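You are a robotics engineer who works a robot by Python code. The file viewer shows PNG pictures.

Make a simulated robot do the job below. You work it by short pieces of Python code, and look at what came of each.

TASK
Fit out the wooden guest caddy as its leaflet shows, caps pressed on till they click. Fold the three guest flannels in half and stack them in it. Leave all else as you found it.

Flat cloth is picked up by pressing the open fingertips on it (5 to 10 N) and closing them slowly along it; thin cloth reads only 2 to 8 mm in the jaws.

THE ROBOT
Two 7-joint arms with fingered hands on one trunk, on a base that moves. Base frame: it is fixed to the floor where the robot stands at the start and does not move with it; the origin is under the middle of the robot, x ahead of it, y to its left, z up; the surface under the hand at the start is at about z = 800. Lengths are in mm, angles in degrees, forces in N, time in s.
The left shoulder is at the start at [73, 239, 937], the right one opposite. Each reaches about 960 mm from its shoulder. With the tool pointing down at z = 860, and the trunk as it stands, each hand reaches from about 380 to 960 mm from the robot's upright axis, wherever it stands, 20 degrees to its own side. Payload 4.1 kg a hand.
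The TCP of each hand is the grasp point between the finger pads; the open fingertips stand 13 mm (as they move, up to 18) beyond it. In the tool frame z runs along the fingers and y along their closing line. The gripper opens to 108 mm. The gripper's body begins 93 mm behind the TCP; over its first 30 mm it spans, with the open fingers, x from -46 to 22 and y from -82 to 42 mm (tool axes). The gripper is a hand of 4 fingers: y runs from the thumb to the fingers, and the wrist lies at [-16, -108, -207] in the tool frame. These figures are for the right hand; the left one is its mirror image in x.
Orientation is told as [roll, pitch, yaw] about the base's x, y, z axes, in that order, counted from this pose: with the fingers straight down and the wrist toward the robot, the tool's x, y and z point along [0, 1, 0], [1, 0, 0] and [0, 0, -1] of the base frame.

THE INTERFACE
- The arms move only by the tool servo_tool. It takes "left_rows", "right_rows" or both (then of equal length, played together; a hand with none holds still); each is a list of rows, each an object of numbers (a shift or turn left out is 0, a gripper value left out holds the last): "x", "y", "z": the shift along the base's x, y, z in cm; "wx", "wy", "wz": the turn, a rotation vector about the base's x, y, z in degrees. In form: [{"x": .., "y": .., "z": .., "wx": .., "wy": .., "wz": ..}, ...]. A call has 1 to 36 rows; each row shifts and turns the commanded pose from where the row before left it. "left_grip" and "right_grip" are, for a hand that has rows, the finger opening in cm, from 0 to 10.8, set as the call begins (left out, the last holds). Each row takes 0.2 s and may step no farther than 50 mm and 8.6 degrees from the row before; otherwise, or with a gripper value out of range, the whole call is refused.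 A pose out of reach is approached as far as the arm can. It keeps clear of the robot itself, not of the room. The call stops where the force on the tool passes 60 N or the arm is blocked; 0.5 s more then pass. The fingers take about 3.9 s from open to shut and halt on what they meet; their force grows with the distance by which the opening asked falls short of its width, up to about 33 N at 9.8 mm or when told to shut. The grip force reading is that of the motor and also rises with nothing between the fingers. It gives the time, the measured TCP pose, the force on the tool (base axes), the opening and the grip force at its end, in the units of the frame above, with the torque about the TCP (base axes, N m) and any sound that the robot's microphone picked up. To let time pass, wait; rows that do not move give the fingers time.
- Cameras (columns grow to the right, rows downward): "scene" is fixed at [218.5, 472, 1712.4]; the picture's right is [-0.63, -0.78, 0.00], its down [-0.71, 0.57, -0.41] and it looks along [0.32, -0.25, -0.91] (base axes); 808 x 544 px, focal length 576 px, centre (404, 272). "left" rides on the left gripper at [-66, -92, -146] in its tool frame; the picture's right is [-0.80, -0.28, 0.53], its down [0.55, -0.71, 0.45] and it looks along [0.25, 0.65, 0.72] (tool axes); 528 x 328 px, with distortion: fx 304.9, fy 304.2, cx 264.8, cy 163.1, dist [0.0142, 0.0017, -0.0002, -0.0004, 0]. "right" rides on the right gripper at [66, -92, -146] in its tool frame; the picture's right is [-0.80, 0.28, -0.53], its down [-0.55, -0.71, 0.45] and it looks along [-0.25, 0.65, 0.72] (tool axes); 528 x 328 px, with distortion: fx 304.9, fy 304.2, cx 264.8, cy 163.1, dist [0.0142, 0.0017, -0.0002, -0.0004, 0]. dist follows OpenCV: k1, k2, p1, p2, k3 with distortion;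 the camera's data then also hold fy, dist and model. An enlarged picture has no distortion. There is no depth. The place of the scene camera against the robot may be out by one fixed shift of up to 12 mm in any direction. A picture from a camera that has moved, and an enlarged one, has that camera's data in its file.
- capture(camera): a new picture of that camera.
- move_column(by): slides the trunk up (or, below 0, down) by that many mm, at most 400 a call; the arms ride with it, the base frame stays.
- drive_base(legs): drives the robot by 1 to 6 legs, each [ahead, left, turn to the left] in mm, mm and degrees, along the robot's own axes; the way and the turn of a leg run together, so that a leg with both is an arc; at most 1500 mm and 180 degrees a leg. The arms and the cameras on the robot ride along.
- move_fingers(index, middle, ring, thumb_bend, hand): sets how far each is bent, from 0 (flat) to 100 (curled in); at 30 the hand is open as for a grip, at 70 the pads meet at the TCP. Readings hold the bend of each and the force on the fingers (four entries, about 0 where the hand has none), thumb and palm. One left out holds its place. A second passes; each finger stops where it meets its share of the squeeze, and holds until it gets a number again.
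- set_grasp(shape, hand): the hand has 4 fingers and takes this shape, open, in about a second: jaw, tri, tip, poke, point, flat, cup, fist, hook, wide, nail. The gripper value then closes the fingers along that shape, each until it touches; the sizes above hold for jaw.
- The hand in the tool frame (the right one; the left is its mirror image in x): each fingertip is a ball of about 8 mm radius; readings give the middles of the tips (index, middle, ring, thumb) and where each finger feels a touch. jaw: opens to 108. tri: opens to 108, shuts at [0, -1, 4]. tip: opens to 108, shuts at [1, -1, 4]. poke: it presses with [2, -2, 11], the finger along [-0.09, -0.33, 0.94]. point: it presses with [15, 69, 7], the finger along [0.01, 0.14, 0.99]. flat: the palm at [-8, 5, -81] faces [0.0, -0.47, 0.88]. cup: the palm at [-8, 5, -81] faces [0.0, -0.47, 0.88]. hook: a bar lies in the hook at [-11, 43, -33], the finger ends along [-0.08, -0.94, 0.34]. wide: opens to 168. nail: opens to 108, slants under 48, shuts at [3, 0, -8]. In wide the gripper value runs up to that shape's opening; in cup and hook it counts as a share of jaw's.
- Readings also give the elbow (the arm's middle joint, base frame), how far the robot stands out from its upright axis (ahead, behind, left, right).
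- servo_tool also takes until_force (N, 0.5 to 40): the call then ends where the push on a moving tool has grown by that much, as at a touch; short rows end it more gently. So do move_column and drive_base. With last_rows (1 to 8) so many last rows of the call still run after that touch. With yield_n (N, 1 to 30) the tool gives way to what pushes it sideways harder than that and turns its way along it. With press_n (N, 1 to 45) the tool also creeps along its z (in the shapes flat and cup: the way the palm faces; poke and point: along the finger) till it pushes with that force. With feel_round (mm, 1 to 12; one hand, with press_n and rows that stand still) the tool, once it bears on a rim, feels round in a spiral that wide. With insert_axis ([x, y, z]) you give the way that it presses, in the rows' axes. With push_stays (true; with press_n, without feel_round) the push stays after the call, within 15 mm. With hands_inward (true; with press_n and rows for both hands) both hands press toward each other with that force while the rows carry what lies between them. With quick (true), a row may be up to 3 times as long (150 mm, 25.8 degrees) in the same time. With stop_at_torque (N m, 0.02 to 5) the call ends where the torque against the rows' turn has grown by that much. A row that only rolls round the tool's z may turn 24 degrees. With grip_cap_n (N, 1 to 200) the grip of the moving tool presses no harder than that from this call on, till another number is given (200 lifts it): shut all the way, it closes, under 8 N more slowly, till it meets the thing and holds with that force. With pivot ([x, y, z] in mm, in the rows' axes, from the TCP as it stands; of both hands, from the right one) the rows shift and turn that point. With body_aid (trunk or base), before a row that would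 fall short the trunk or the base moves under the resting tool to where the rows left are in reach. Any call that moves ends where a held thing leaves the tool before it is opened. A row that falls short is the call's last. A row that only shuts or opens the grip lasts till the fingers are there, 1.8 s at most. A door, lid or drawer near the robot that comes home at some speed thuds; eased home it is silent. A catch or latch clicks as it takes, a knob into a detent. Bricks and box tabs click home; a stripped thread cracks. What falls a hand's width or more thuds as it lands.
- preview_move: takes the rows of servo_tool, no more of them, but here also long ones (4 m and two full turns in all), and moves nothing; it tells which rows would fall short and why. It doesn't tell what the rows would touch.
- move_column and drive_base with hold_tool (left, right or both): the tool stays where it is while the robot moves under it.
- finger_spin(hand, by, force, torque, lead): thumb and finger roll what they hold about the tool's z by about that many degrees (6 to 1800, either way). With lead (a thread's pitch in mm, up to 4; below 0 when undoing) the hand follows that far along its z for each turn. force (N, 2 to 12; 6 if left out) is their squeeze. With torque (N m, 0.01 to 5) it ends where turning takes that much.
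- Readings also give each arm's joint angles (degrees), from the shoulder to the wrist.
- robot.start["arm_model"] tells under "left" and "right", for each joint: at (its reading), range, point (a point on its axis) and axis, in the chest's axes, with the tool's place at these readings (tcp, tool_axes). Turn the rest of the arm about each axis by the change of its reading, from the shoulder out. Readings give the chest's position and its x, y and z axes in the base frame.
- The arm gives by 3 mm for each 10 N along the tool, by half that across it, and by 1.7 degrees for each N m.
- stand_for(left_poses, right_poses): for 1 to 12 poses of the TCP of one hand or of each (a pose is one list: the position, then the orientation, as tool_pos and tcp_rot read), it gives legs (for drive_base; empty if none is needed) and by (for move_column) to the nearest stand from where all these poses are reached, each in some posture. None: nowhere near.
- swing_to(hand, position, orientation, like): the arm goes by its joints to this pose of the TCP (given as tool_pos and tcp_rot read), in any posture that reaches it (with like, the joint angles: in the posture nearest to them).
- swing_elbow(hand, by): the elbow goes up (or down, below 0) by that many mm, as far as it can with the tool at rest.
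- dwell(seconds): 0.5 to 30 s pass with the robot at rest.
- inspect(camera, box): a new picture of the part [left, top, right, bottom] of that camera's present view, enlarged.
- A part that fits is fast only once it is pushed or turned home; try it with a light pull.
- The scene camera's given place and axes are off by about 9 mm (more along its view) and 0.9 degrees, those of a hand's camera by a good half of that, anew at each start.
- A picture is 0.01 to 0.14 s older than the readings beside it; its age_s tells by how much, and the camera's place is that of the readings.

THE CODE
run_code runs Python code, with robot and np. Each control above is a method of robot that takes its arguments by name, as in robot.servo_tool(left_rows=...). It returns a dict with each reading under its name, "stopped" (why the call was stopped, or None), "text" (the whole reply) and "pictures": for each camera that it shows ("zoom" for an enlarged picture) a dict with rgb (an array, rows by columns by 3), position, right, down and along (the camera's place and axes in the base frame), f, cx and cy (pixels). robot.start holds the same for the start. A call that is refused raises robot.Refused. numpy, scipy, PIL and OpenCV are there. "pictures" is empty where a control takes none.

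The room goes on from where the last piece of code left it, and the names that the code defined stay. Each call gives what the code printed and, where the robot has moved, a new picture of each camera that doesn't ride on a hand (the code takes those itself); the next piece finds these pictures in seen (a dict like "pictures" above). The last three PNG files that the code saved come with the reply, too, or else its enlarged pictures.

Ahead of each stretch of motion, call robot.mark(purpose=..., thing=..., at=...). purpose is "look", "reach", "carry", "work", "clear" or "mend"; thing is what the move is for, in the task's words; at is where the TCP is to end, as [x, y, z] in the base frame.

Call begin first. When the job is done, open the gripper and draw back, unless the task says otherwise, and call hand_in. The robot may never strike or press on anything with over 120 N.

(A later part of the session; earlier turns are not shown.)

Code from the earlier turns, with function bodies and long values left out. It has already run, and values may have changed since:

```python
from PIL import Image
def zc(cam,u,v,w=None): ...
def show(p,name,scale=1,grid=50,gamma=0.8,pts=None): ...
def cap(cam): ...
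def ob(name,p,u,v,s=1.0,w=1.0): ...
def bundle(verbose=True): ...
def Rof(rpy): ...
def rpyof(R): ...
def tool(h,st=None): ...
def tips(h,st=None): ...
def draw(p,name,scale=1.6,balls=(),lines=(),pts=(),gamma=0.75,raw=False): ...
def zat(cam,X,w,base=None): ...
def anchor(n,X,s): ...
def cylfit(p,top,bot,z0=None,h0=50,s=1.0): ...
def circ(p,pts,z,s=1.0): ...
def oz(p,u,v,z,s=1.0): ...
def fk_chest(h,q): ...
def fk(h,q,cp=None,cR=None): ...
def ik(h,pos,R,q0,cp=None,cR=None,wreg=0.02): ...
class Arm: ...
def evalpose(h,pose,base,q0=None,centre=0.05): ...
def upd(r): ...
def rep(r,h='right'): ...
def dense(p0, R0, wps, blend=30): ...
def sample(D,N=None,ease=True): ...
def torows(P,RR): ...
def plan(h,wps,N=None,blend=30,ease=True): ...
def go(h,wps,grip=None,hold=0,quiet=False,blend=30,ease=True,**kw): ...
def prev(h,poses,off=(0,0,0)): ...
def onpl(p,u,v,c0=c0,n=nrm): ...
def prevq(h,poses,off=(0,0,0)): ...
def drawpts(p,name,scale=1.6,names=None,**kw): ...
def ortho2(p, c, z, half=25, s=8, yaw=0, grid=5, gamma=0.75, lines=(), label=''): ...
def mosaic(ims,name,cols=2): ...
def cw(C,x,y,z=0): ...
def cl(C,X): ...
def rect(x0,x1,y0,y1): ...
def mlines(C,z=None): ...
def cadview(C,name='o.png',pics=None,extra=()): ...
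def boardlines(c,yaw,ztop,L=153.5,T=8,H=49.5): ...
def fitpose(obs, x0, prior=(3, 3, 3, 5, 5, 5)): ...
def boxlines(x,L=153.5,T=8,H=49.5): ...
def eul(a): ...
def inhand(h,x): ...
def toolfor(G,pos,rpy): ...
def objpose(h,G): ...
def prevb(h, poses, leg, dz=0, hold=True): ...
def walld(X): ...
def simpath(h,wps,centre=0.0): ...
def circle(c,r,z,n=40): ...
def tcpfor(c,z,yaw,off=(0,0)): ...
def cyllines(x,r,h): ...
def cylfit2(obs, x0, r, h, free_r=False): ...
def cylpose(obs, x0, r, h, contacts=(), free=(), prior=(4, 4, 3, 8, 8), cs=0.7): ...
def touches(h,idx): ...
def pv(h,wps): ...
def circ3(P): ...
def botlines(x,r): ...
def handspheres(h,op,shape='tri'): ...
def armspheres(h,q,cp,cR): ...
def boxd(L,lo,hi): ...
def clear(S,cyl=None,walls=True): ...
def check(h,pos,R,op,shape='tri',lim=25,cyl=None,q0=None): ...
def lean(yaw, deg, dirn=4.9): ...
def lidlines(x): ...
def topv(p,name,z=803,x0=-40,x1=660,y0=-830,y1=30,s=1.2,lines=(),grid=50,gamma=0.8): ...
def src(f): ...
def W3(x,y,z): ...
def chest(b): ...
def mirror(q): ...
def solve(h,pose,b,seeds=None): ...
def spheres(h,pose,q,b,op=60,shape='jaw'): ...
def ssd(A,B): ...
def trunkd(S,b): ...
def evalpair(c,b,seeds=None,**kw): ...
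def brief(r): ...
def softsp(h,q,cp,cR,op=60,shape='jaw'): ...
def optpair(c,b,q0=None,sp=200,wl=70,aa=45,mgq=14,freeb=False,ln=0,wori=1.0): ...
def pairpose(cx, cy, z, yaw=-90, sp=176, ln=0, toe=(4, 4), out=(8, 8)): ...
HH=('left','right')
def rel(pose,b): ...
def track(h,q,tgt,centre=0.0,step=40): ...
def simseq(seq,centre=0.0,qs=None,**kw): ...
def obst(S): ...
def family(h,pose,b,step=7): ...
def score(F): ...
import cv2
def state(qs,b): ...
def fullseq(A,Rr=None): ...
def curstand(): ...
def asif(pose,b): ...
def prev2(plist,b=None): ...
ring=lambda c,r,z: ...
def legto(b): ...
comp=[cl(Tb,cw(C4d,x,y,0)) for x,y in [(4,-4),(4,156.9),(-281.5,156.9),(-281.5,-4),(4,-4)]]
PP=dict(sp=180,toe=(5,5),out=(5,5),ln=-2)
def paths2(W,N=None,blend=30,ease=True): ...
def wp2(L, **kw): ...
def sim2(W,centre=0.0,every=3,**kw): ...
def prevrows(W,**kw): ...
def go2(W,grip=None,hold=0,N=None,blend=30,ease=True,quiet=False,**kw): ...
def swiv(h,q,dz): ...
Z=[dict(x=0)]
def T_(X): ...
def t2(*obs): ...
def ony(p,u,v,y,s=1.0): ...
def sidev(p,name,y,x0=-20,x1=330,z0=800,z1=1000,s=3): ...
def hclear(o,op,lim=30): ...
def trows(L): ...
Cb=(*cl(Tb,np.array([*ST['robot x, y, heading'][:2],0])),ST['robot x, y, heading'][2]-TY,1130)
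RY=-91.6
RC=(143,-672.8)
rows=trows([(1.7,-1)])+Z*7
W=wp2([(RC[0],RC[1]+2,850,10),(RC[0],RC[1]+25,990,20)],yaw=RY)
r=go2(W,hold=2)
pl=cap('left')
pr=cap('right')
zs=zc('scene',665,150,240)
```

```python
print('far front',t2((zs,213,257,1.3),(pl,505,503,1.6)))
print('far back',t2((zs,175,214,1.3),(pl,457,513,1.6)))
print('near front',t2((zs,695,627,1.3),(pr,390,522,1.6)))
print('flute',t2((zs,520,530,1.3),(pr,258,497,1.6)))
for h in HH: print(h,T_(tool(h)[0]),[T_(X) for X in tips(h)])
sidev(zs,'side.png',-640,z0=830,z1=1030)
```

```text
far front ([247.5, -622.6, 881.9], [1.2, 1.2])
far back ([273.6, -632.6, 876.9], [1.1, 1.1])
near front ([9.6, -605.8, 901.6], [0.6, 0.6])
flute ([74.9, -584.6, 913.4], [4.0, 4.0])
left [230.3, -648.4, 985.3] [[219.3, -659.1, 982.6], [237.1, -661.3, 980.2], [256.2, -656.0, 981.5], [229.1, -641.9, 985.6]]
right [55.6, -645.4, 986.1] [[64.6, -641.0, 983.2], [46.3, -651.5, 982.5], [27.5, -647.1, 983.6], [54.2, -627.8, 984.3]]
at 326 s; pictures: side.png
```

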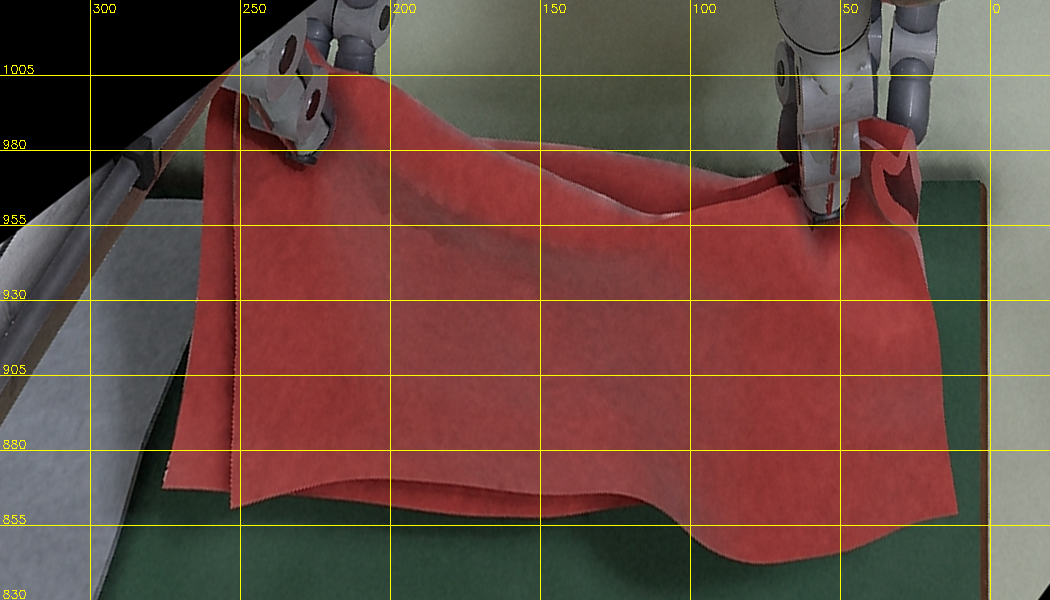

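```python
r=upd(robot.drive_base(legs=[legto(Cb)]));print(r['stopped'],np.round(curstand(),1))
for h in HH: print(T_(tool(h)[0]))
W=wp2([(165,-215,992,32,{},45),(165,-122,942,16)])
print(prevrows(W));qs=sim2(W,0,every=3)
show(cap('right'),'right.png',1.6)
```

```text
None [-319.4   81.   -48.  1130.9]
[281.3, -418.0, 984.4]
[108.0, -442.2, 985.2]
every row is in reach
  0 [0, 0] l mg52(j6) ob[410, 170, 152, 208] tr510 ez-3 | r mg40(j6) ob[280, 413, 260, 449] tr444 ez176 | aa33
  3 [0, 0] l mg45(j4) ob[480, 176, 169, 214] tr529 ez-4 | r mg34(j6) ob[305, 409, 242, 445] tr424 ez191 | aa34
  6 [0, 0] l mg30(j4) ob[565, 183, 213, 210] tr533 ez4 | r mg27(j6) ob[347, 405, 235, 442] tr369 ez203 | aa33
  9 [0, 0] l mg22(j4) ob[631, 183, 199, 219] tr509 ez15 | r mg23(j6) ob[393, 399, 201, 439] tr327 ez201 | aa31
  12 [0, 0] l mg17(j4) ob[672, 178, 175, 224] tr500 ez23 | r mg22(j6) ob[424, 390, 174, 436] tr309 ez188 | aa28
  15 [0, 0] l mg14(j4) ob[703, 173, 158, 224] tr494 ez33 | r mg22(j6) ob[450, 382, 156, 434] tr300 ez175 | aa23
at 329 s; pictures: scene, right.png
```

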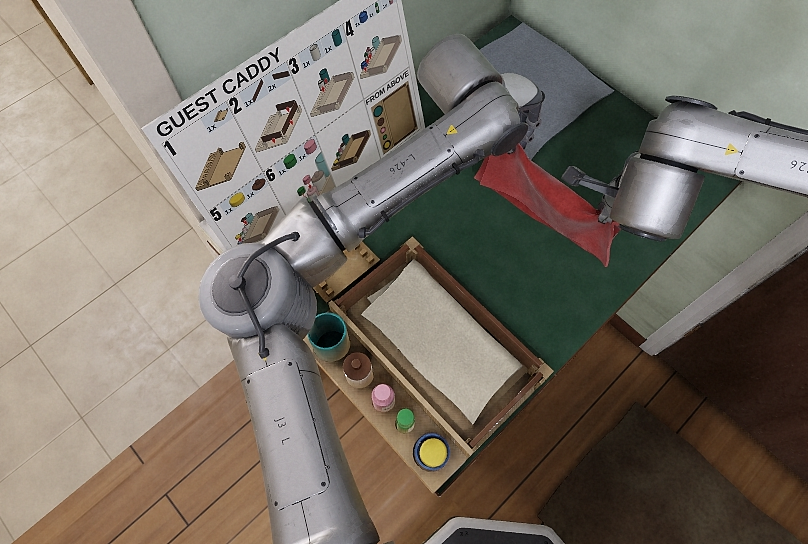

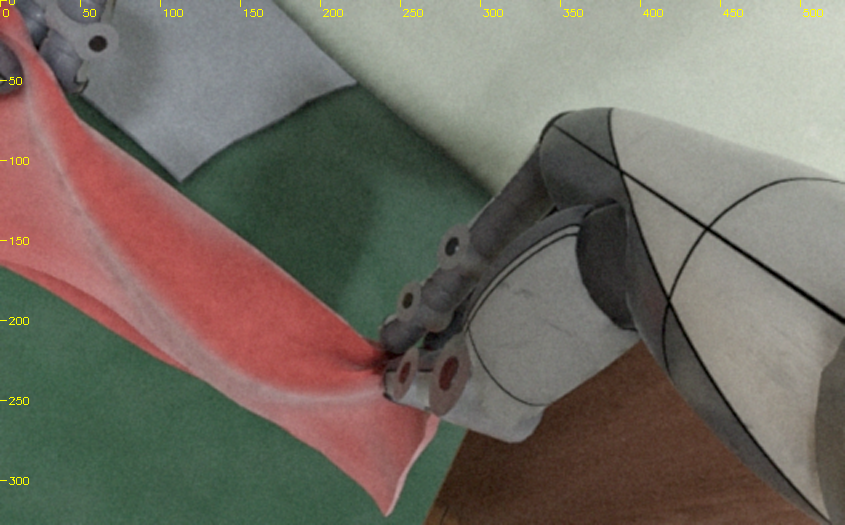

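```python
pl=cap('left');pr=cap('right')
zs=zc('scene',548,205,200);show(zs,'z.png',1.3);show(pl,'left.png',1.6)
topv(zc('scene',445,340,260),'top.png',z=818,x0=-10,x1=330,y0=-270,y1=-30,s=2.6,lines=[comp])
```

```text
at 330 s; pictures: z.png, left.png, top.png
```

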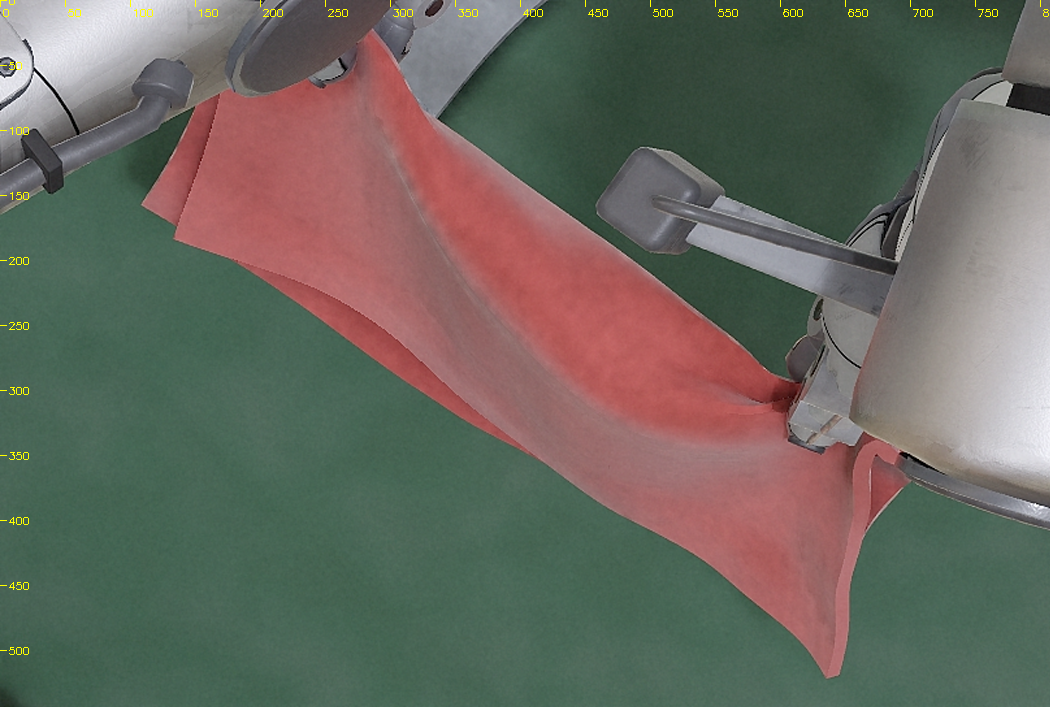

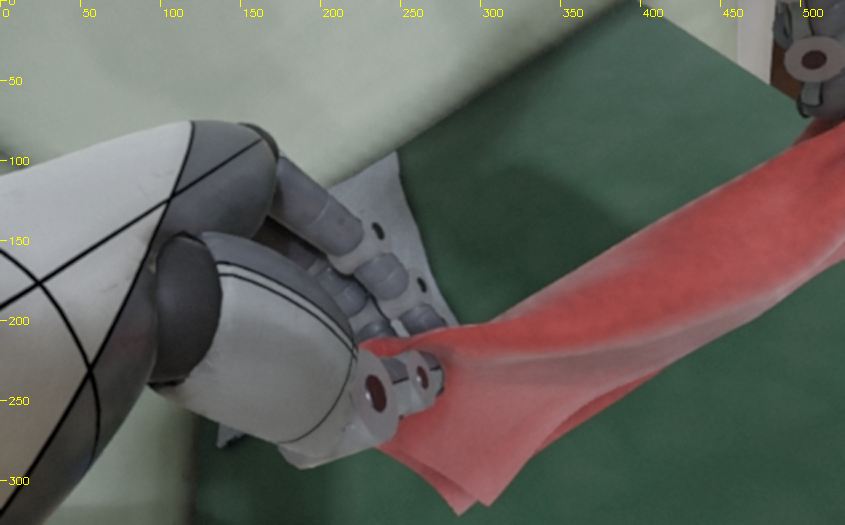

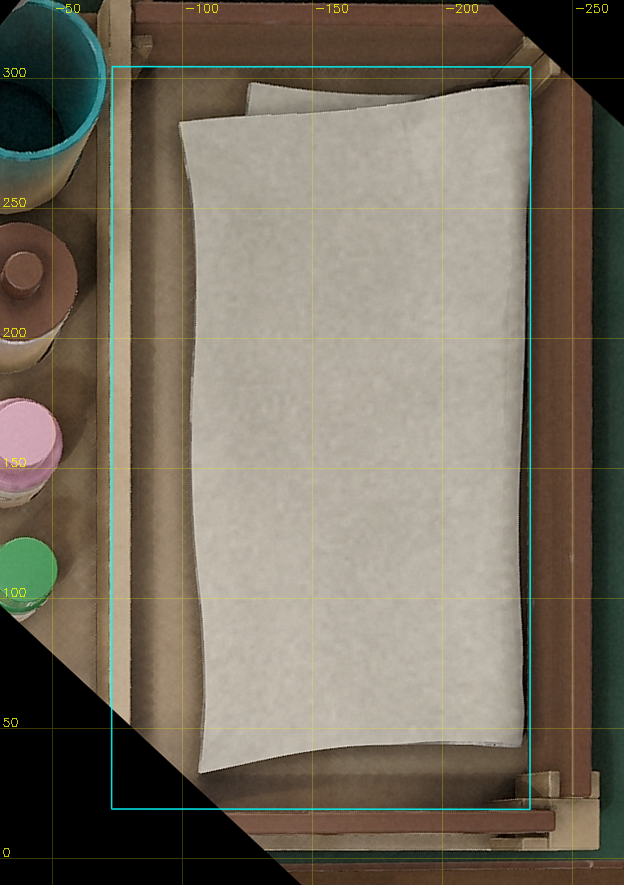

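```python
def pairrel(X):
    a=np.array(T_(tool('left')[0]));b_=np.array(T_(tool('right')[0]));c=(a+b_)/2;u=(a-b_)[:2];u/=np.linalg.norm(u);d=np.array(X)-c
    return np.round([d[:2]@u,d[:2]@[-u[1],u[0]],d[2]],1)
for n,a,b_ in [('far front',(zs,174,238,1.3),(pl,489,505,1.6)),('far back',(zs,142,205,1.3),(pl,459,515,1.6)),('near front',(zs,830,676,1.3),(pr,388,517,1.6))]:
    X,e=t2(a,b_);print(n,pairrel(X),e)
```

```text
far front [110.8  25.1 -97.3] [0.8, 0.8]
far back [125.9  22.3 -95.6] [1.1, 1.1]
near front [-133.5   37.2  -81.2] [1.3, 1.3]
at 330 s; pictures: none, as the robot has not moved
```

```python
W=wp2([(167,-235,985,32,{},45),(167,-124,938,20,{},12),(167,-120,916,9,{},8),(167,-178,860,12,dict(ln=3))])
print(prevrows(W))
k=dict(PP);k['ln']=3;print(hclear(pairpose(167,-178,860,**k),0,20))
r=go2(W,hold=1)
zl=cap('left');show(zl,'zl.png',1.6)
zr=cap('right');show(zr,'zr.png',1.6)
zs=zc('scene',435,335,240);show(zs,'z.png',1.3)
```

```text
every row is in reach
{'left': {'long': (11.5, 14), 'far': (14.7, 13)}, 'right': {'long': (11.4, 14)}}
t=335.8 stop=None 
 left pos [479.6, 249.0, 860.3] rot [-5.1, 2.6, -90.1] F [-1.4, -1.9, 2.3] T [0.4, -0.15, 0.17] open 6.7 gf 20.0 ff [0.1, 0.0, 0.0, 0.0, 0.1, 0.1]
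   tips [[-9.4, 11.9, 3.8], [9.6, 11.7, 5.6], [26.8, 4.4, 1.4], [-1.6, -5.4, 1.9]] q [47.4, 73.2, -52.1, 121.3, 78.6, -52.8, 12.1] elbow [470.0, 690.0, 1090.0]
 right pos [306.6, 234.5, 861.0] rot [5.5, 2.7, -80.1] F [0.4, 0.7, -0.9] T [-0.1, -0.26, -0.02] open 2.2 gf 20.0 ff [0.0, 0.1, 0.1, 0.0, 0.1, 0.1]
   tips [[9.0, -3.9, 3.6], [-9.9, 5.4, 2.9], [-28.2, -0.2, 0.1], [-0.3, -17.7, 1.4]] q [110.7, 8.9, -99.1, 95.7, -99.7, 84.4, -31.5] elbow [128.0, 78.0, 1256.0] 
  ["left joints allow a turn about the tool's z of: [190.0, -40.0]", "right joints allow a turn about the tool's z of: [280.0, -190.0]"]
l mg22(j4) ob[638, 155, 88, 223] tr507 ez-39 | r mg30(j6) ob[401, 363, 87, 435] tr322 ez126 | aa26
at 336 s; pictures: scene, zl.png, zr.png, z.png
```

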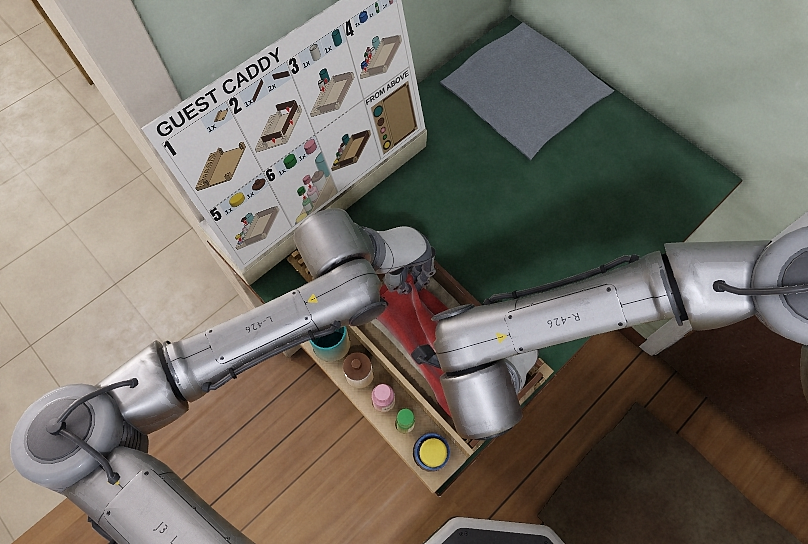

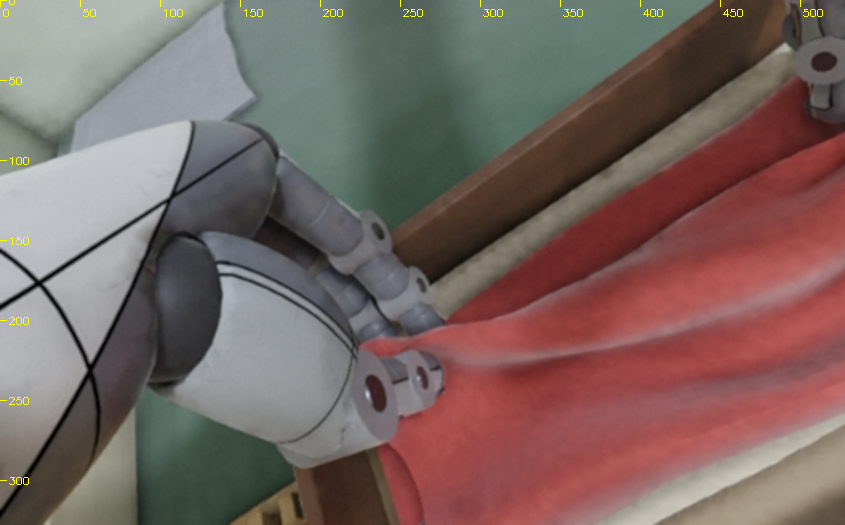

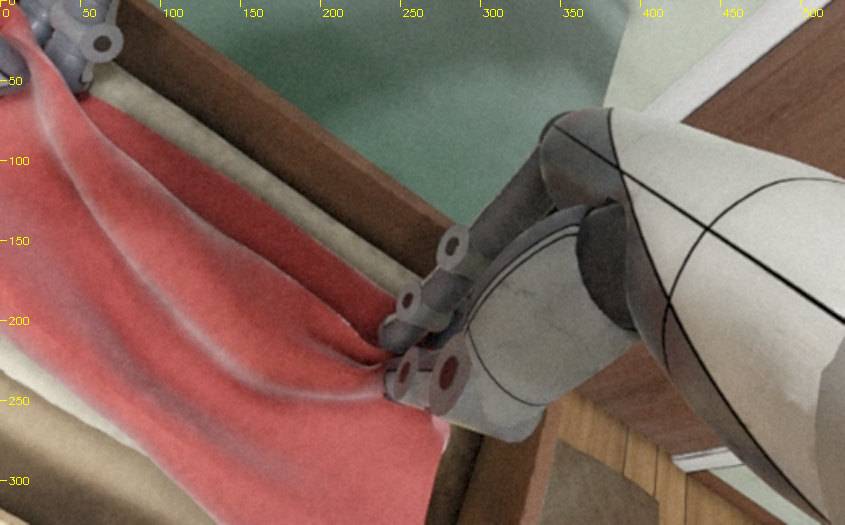

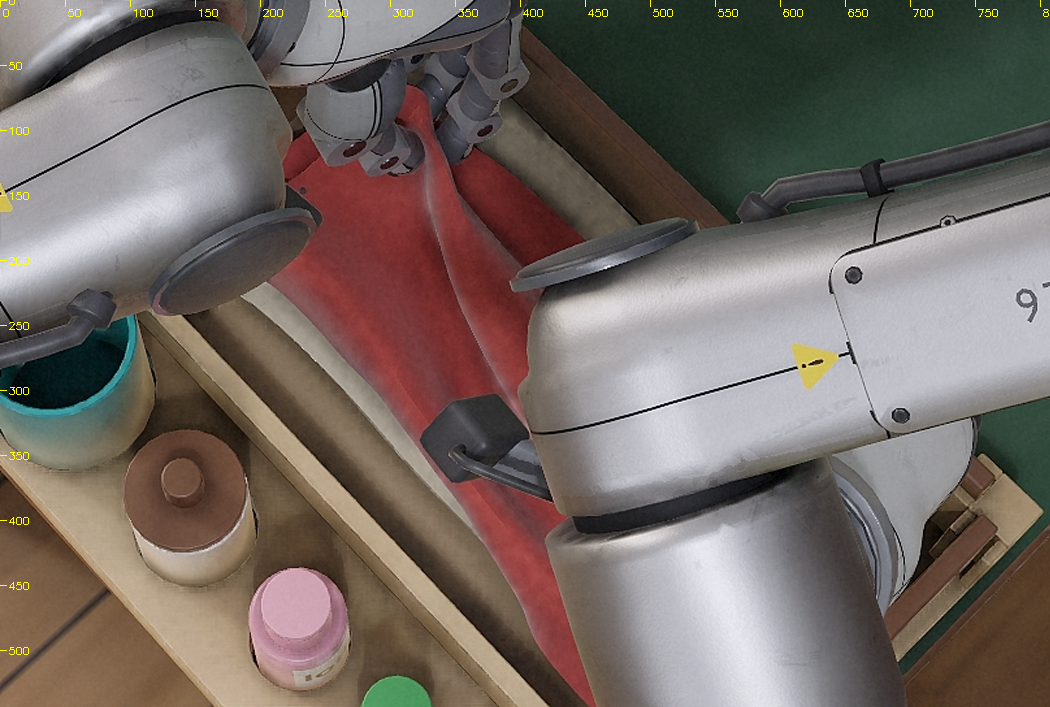

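```python
def showg(p,name,s,g=0.6):
    im=((p['rgb']/255.)**g*255).astype(np.uint8);Image.fromarray(cv2.resize(im,None,fx=s,fy=s,interpolation=cv2.INTER_CUBIC)).save(name)
zl=zc('left',390,240,276);showg(zl,'zl.png',2.0)
zr=zc('right',140,240,280);showg(zr,'zr.png',2.0)
zs=zc('scene',410,320,135);showg(zs,'z.png',1.3)
```

```text
at 336 s; pictures: zl.png, zr.png, z.png
```

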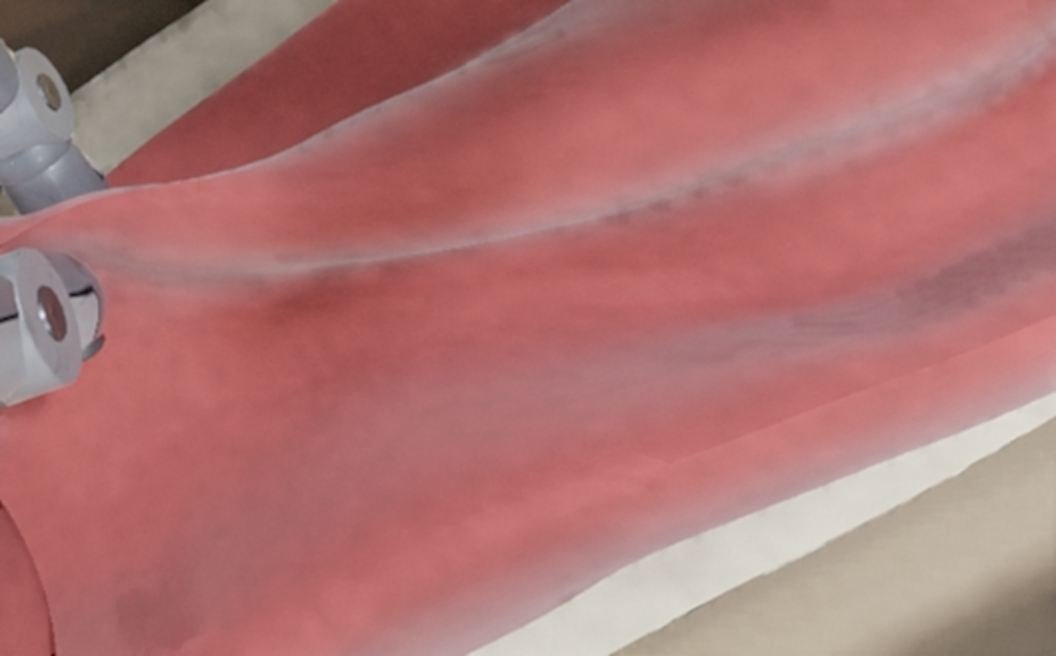

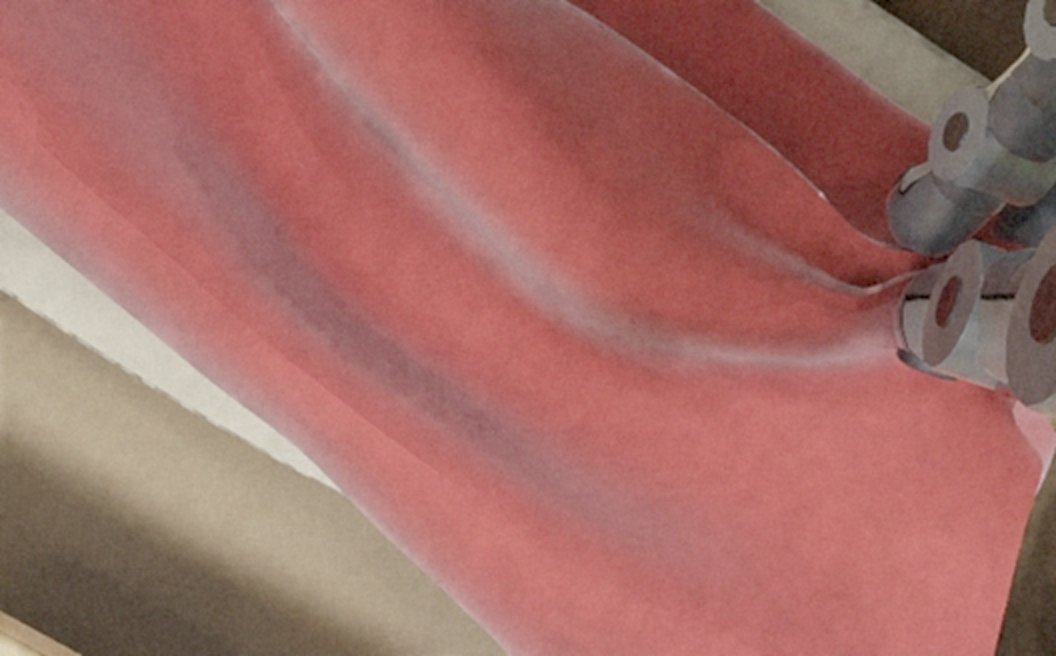

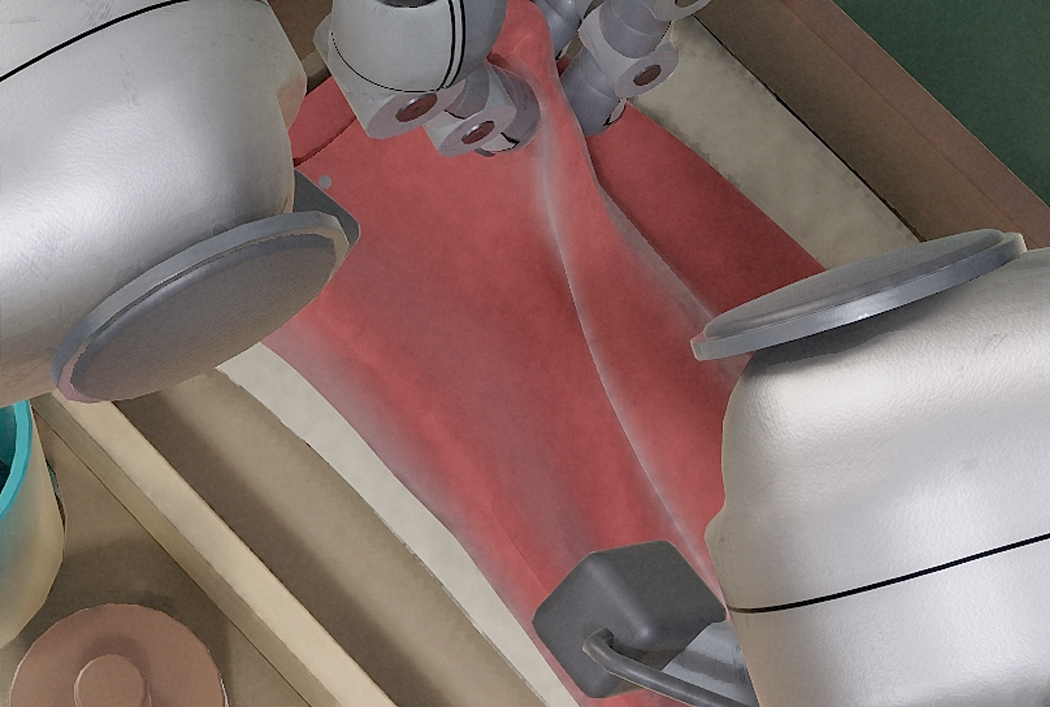

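```python
robot.mark(purpose='mend',thing='red flannel',at=[float(v) for v in pairpose(167,-125,962,**PP)['right'][0]])
W=wp2([(167,-160,895,14,dict(sp=178,ln=1),20),(167,-125,962,14,dict(sp=184))])
r=go2(W,hold=3)
pl=cap('left');showg(pl,'zl.png',1.8,0.75)
pr=cap('right');showg(pr,'zr.png',1.8,0.75)
zs=zc('scene',420,340,240);showg(zs,'z.png',1.3,0.75)
```

```text
t=338.9 stop=None 
 left pos [479.4, 301.2, 962.5] rot [-5.2, -0.7, -90.2] F [-3.3, -1.9, -0.1] T [0.25, 0.07, -0.18] open 6.7 gf 19.8 ff [0.0, 0.1, 0.1, 0.1, 0.0, 0.0]
   tips [[-9.4, 11.9, 3.8], [9.6, 11.7, 5.6], [26.8, 4.4, 1.4], [-1.6, -5.4, 1.9]] q [49.6, 87.8, -43.9, 127.8, 95.8, -51.8, 7.0] elbow [447.0, 751.0, 1168.0]
 right pos [297.0, 285.3, 962.2] rot [4.7, -0.7, -80.2] F [3.0, -3.5, -2.2] T [0.5, -0.3, -0.14] open 2.2 gf 20.1 ff [0.1, 0.0, 0.1, 0.0, 0.0, 0.0]
   tips [[9.0, -3.9, 3.6], [-9.9, 5.4, 2.9], [-28.2, -0.2, 0.1], [-0.3, -17.7, 1.4]] q [121.0, 8.1, -90.5, 95.5, -90.1, 93.5, -32.9] elbow [121.0, 119.0, 1319.0] 
  ['left_mean force: [-3.17, -1.99, -0.22]', 'right_mean force: [2.81, -3.56, -2.15]', "left joints allow a turn about the tool's z of: [190.0, -40.0]", "right joints allow a turn about the tool's z of: [270.0, -110.0]"]
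l mg16(j4) ob[700, 176, 181, 221] tr499 ez39 | r mg21(j6) ob[443, 394, 178, 440] tr296 ez189 | aa33
at 340 s; pictures: scene, zl.png, zr.png, z.png
```

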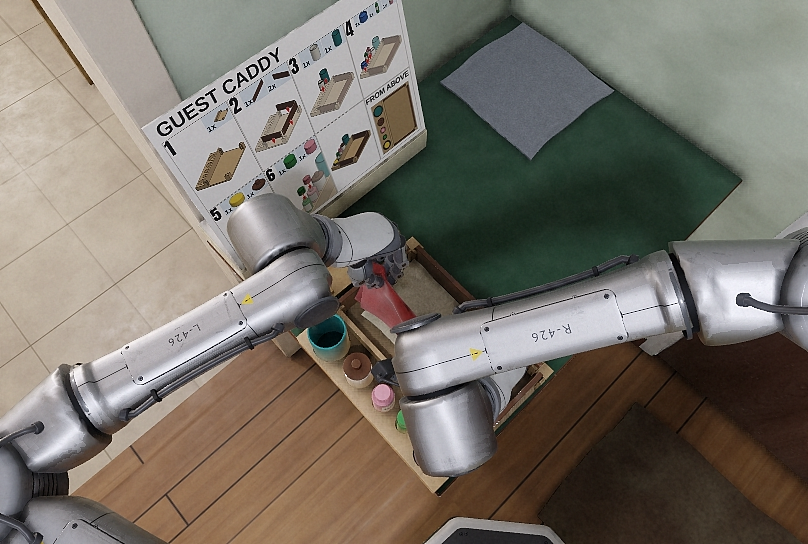

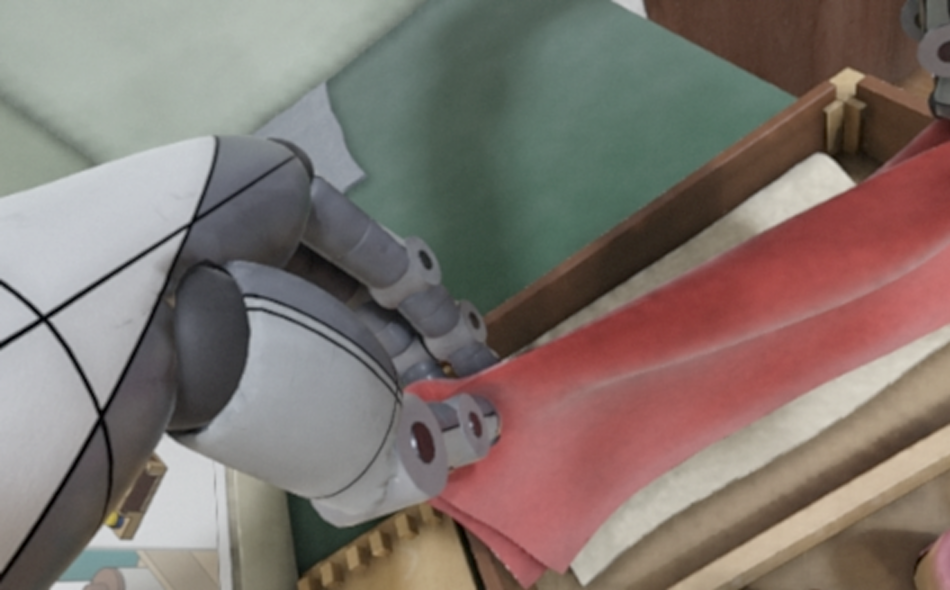

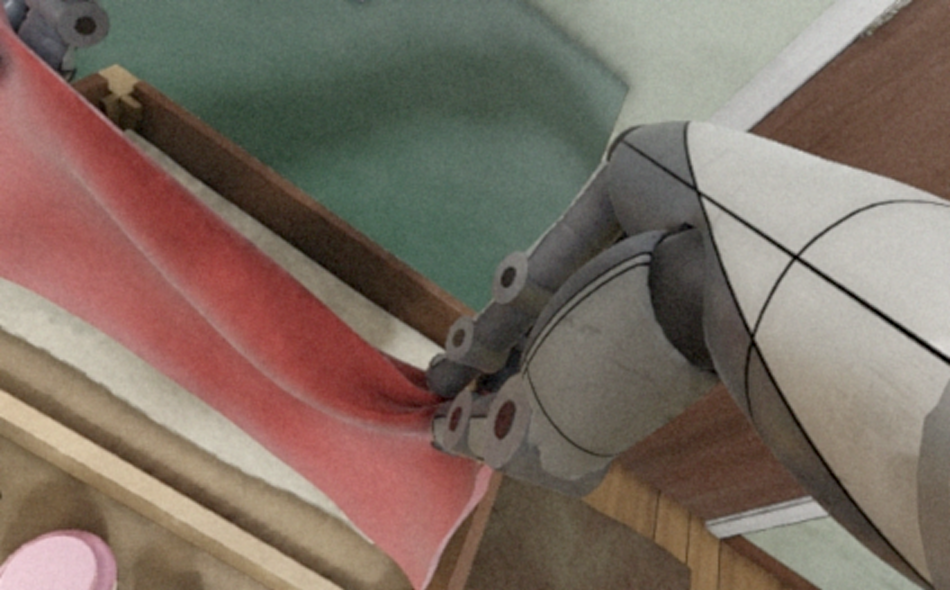

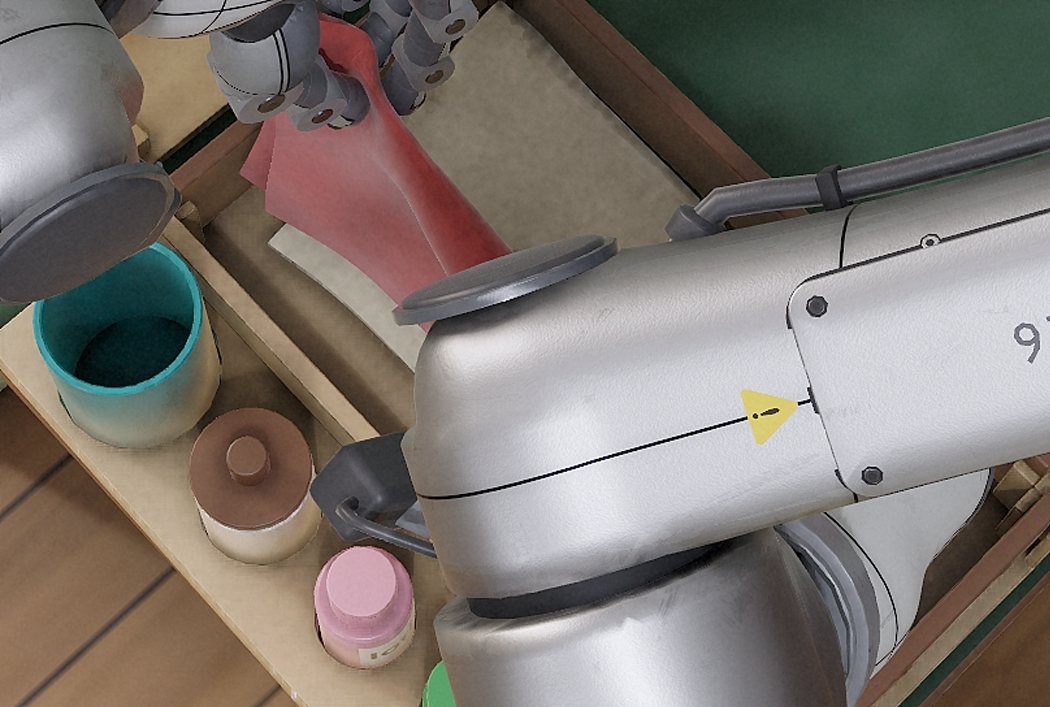

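```python
def match(pa,uva,pb,curve,sa,sb):
    C=np.array(curve,float);best=None
    for i in range(len(C)-1):
        for s in np.linspace(0,1,15):
            q=C[i]*(1-s)+C[i+1]*s;X,e=t2((pa,*uva,sa),(pb,*q,sb))
            if best is None or e[0]<best[1][0]: best=(X,e)
    return best
curveL=[(561,575),(600,528),(640,489),(700,450),(770,414),(850,368),(948,322)]
for uv in [(266,211),(310,238),(350,263),(392,296),(428,332)]:
    X,e=match(zs,uv,pl,curveL,1.3,1.8);print(uv,X,pairrel(X),e)
X,e=t2((zs,240,173,1.3),(pl,527,588,1.8));print('back corner',X,pairrel(X),e)
for uv in curveL[3:]: print(uv,[T_(oz(pl,*uv,z,1.8)) for z in (860,845,830)])
for uv in [(0,276),(100,335),(200,400),(290,463),(350,520),(420,588)]: print('R',uv,[T_(oz(pr,*uv,z,1.8)) for z in (875,860,845)])
```

```text
(266, 211) [287.1, -103.4, 835.0] [ 120.6   21.3 -127.4] [0.4, 0.4]
(310, 238) [265.9, -107.1, 842.2] [  99.4   17.7 -120.1] [0.0, 0.0]
(350, 263) [249.4, -112.1, 840.0] [  82.9   12.7 -122.4] [0.1, 0.1]
(392, 296) [227.6, -113.4, 846.6] [  61.1   11.5 -115.8] [0.1, 0.1]
(428, 332) [209.0, -114.0, 845.6] [  42.5   10.9 -116.8] [0.2, 0.2]
back corner [305.7, -106.7, 833.5] [ 139.2   18.  -128.9] [0.4, 0.4]
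(700, 450) [[200.5, -109.7, 860.0], [199.7, -114.5, 845.0], [199.0, -119.5, 830.0]]
(770, 414) [[168.2, -107.2, 860.0], [165.5, -111.9, 845.0], [162.9, -116.6, 830.0]]
(850, 368) [[131.8, -106.1, 860.0], [126.9, -110.8, 845.0], [122.0, -115.5, 830.0]]
(948, 322) [[92.8, -101.6, 860.0], [85.7, -106.2, 845.0], [78.5, -110.6, 830.0]]
R (0, 276) [[241.7, -102.5, 875.0], [249.5, -107.7, 860.0], [257.2, -113.1, 845.0]]
R (100, 335) [[199.7, -102.9, 875.0], [204.8, -108.4, 860.0], [210.0, -113.7, 845.0]]
R (200, 400) [[153.1, -101.6, 875.0], [155.4, -106.9, 860.0], [157.8, -112.1, 845.0]]
R (290, 463) [[107.9, -98.8, 875.0], [107.5, -103.9, 860.0], [106.9, -109.1, 845.0]]
R (350, 520) [[73.7, -91.8, 875.0], [71.1, -96.5, 860.0], [68.5, -101.2, 845.0]]
R (420, 588) [[33.6, -83.2, 875.0], [28.4, -87.3, 860.0], [23.3, -91.5, 845.0]]
at 340 s; pictures: none, as the robot has not moved
```

```python
robot.mark(purpose='carry',thing='red flannel',at=[float(v) for v in pairpose(166,-190,860,**PP)['right'][0]])
PP['sp']=183
W=wp2([(166,-92,952,12,{},6),(166,-116,932,11,{},10),(166,-190,861,12,dict(ln=3))])
print(prevrows(W))
r=go2(W,hold=1)
pl=cap('left');showg(pl,'zl.png',1.8,0.75)
pr=cap('right');showg(pr,'zr.png',1.8,0.75)
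zs=zc('scene',430,335,220);showg(zs,'z.png',1.3,0.75)
```

```text
every row is in reach
t=343.7 stop=None 
 left pos [484.4, 236.2, 860.1] rot [-5.2, 2.7, -89.9] F [-3.6, -1.1, 2.0] T [0.38, -0.16, 0.04] open 6.7 gf 20.8 ff [0.0, 0.0, 0.1, 0.1, 0.0, 0.0]
   tips [[-9.4, 11.9, 3.8], [9.6, 11.7, 5.6], [26.8, 4.4, 1.4], [-1.6, -5.4, 1.9]] q [48.9, 71.3, -52.7, 119.2, 78.7, -53.7, 11.9] elbow [473.0, 677.0, 1086.0]
 right pos [302.1, 220.9, 861.4] rot [5.1, 2.6, -80.3] F [1.9, -0.6, 1.3] T [0.23, -0.24, -0.02] open 2.2 gf 20.2 ff [0.0, 0.0, 0.1, 0.0, 0.0, 0.0]
   tips [[9.0, -3.9, 3.6], [-9.9, 5.4, 2.9], [-28.2, -0.2, 0.1], [-0.3, -17.7, 1.4]] q [108.1, 11.1, -97.3, 97.0, -102.0, 87.0, -32.5] elbow [122.0, 59.0, 1245.0] 
  ["left joints allow a turn about the tool's z of: [190.0, -40.0]", "right joints allow a turn about the tool's z of: [290.0, -190.0]"]
l mg24(j4) ob[625, 151, 92, 221] tr514 ez-42 | r mg28(j6) ob[382, 368, 92, 440] tr324 ez115 | aa34
at 344 s; pictures: scene, zl.png, zr.png, z.png
```

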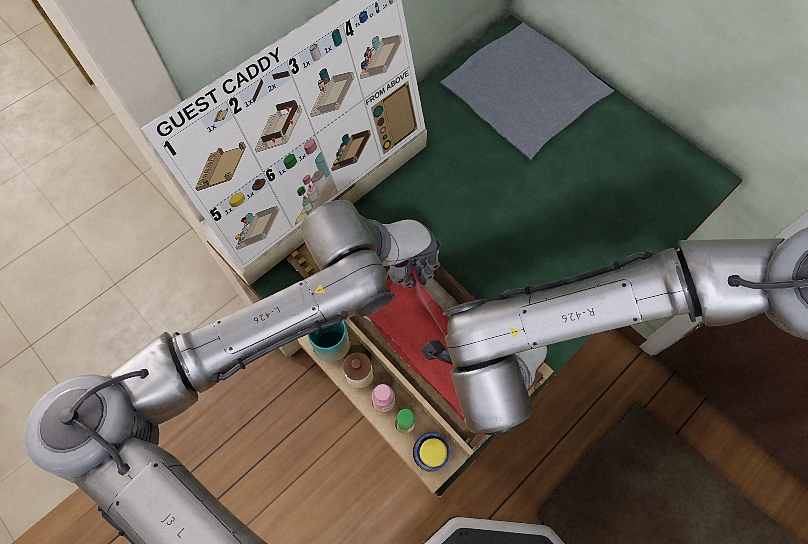

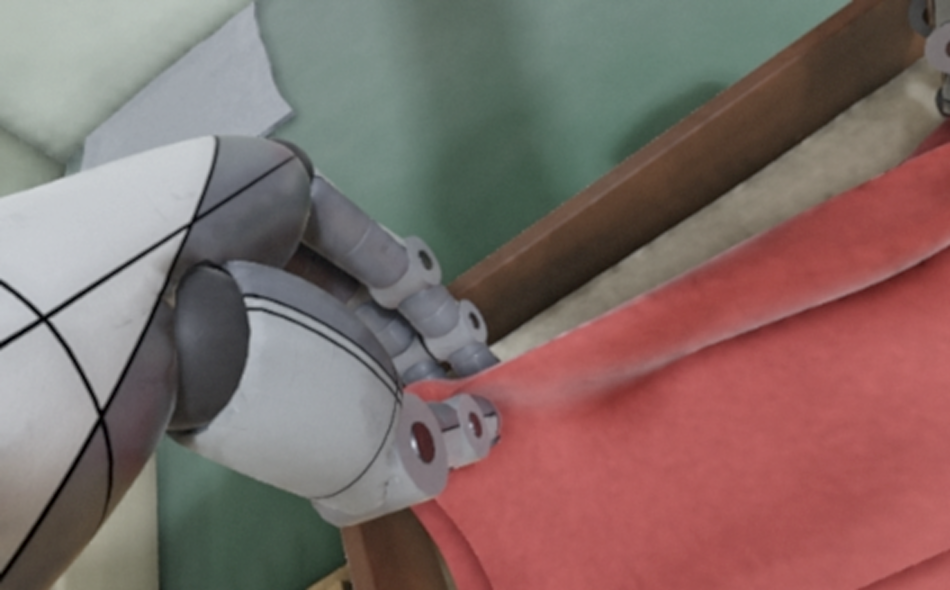

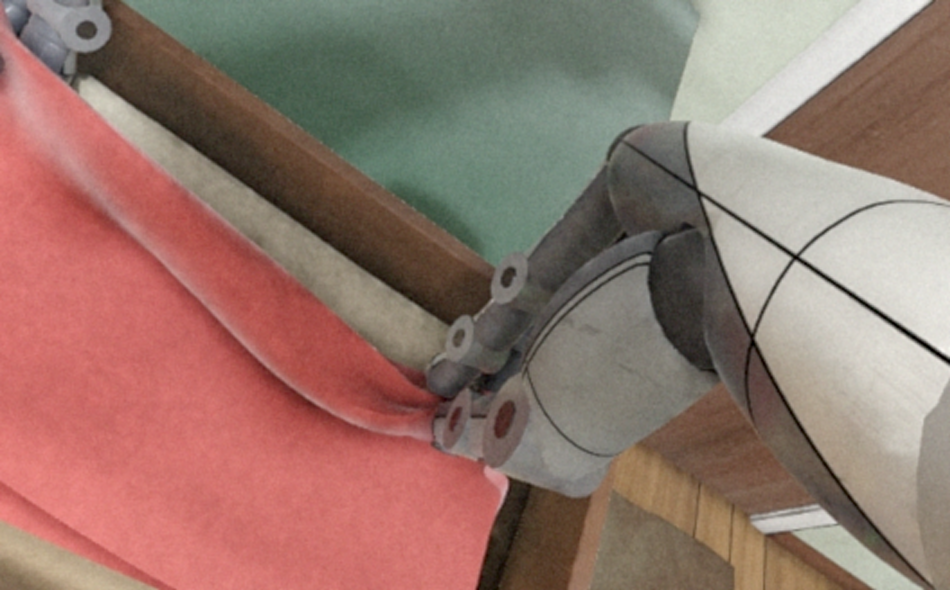

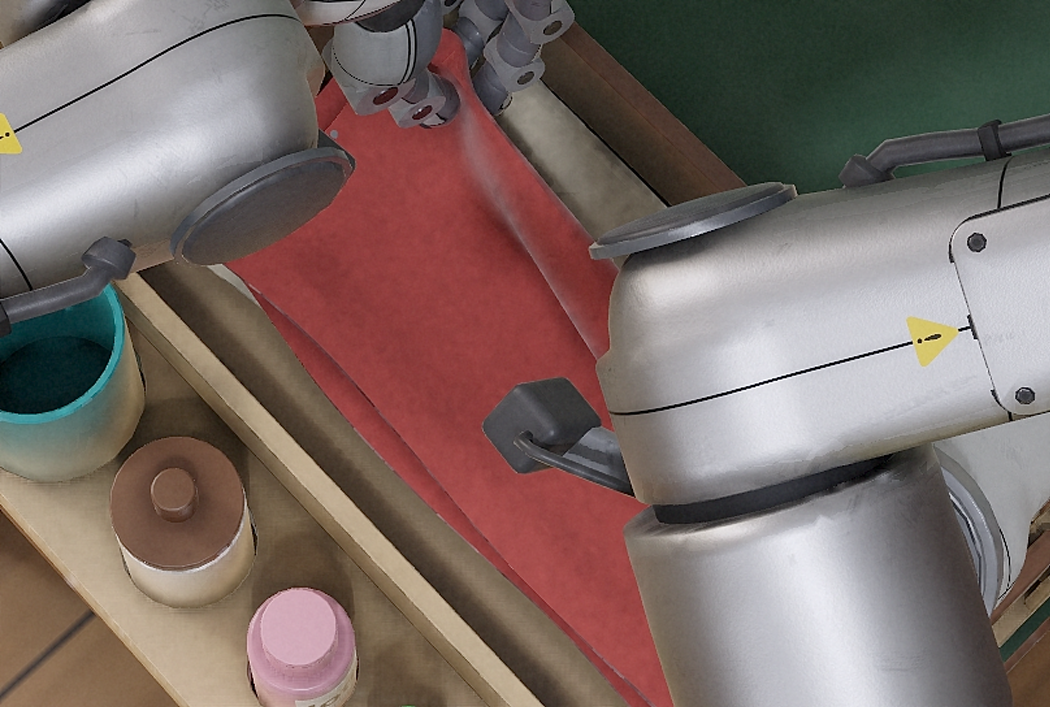

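```python
k=dict(PP);k['ln']=18;print(hclear(pairpose(166,-188,868,**k),0,20))
W=wp2([(166,-188,868,8,dict(ln=18))])
print(prevrows(W));qs=sim2(W,0,every=10)
r=go2(W,hold=1,N=3,ease=False)
pl=cap('left');showg(pl,'zl.png',1.8,0.75)
pr=cap('right');showg(pr,'zr.png',1.8,0.75)
zs=zc('scene',430,335,220);showg(zs,'z.png',1.3,0.75)
```

```text
{'left': {'long': (2.4, 14), 'far': (11.3, 13)}, 'right': {'long': (2.3, 14), 'near': (19.8, 13)}}
every row is in reach
  0 [0, 0] l mg25(j4) ob[624, 148, 90, 219] tr517 ez-44 | r mg28(j6) ob[383, 364, 90, 437] tr327 ez113 | aa34
  4 [0, 0] l mg31(j4) ob[580, 154, 127, 212] tr536 ez-28 | r mg36(j6) ob[326, 375, 126, 442] tr356 ez97 | aa40
t=345.0 stop=None 
 left pos [484.6, 239.2, 868.6] rot [-6.4, 18.0, -90.4] F [-3.5, -2.9, 2.4] T [0.63, -0.24, -0.09] open 5.1 gf 19.7 ff [0.1, 0.1, 0.0, 0.1, 0.0, 0.0]
   tips [[-10.2, 9.7, 4.5], [9.6, 11.7, 5.6], [26.1, 4.6, 0.6], [-2.1, -7.6, 1.4]] q [58.9, 66.1, -57.2, 113.1, 85.3, -70.7, 13.2] elbow [487.0, 623.0, 1101.0]
 right pos [302.0, 223.4, 868.0] rot [6.9, 18.1, -79.7] F [3.0, -1.5, -2.1] T [0.18, -0.23, 0.08] open 1.6 gf 19.9 ff [0.0, 0.0, 0.1, 0.0, 0.0, 0.0]
   tips [[9.0, -3.9, 3.6], [-10.0, 4.5, 2.8], [-28.2, -0.2, 0.1], [-0.3, -17.7, 1.4]] q [102.3, 20.0, -92.8, 98.4, -98.2, 78.4, -39.7] elbow [88.0, -1.0, 1229.0] 
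  ["left joints allow a turn about the tool's z of: [170.0, -40.0]", "right joints allow a turn about the tool's z of: [340.0, -220.0]"]
l mg30(j4) ob[582, 159, 130, 212] tr532 ez-27 | r mg36(j6) ob[325, 379, 127, 446] tr352 ez99 | aa41
at 345 s; pictures: scene, zl.png, zr.png, z.png
```

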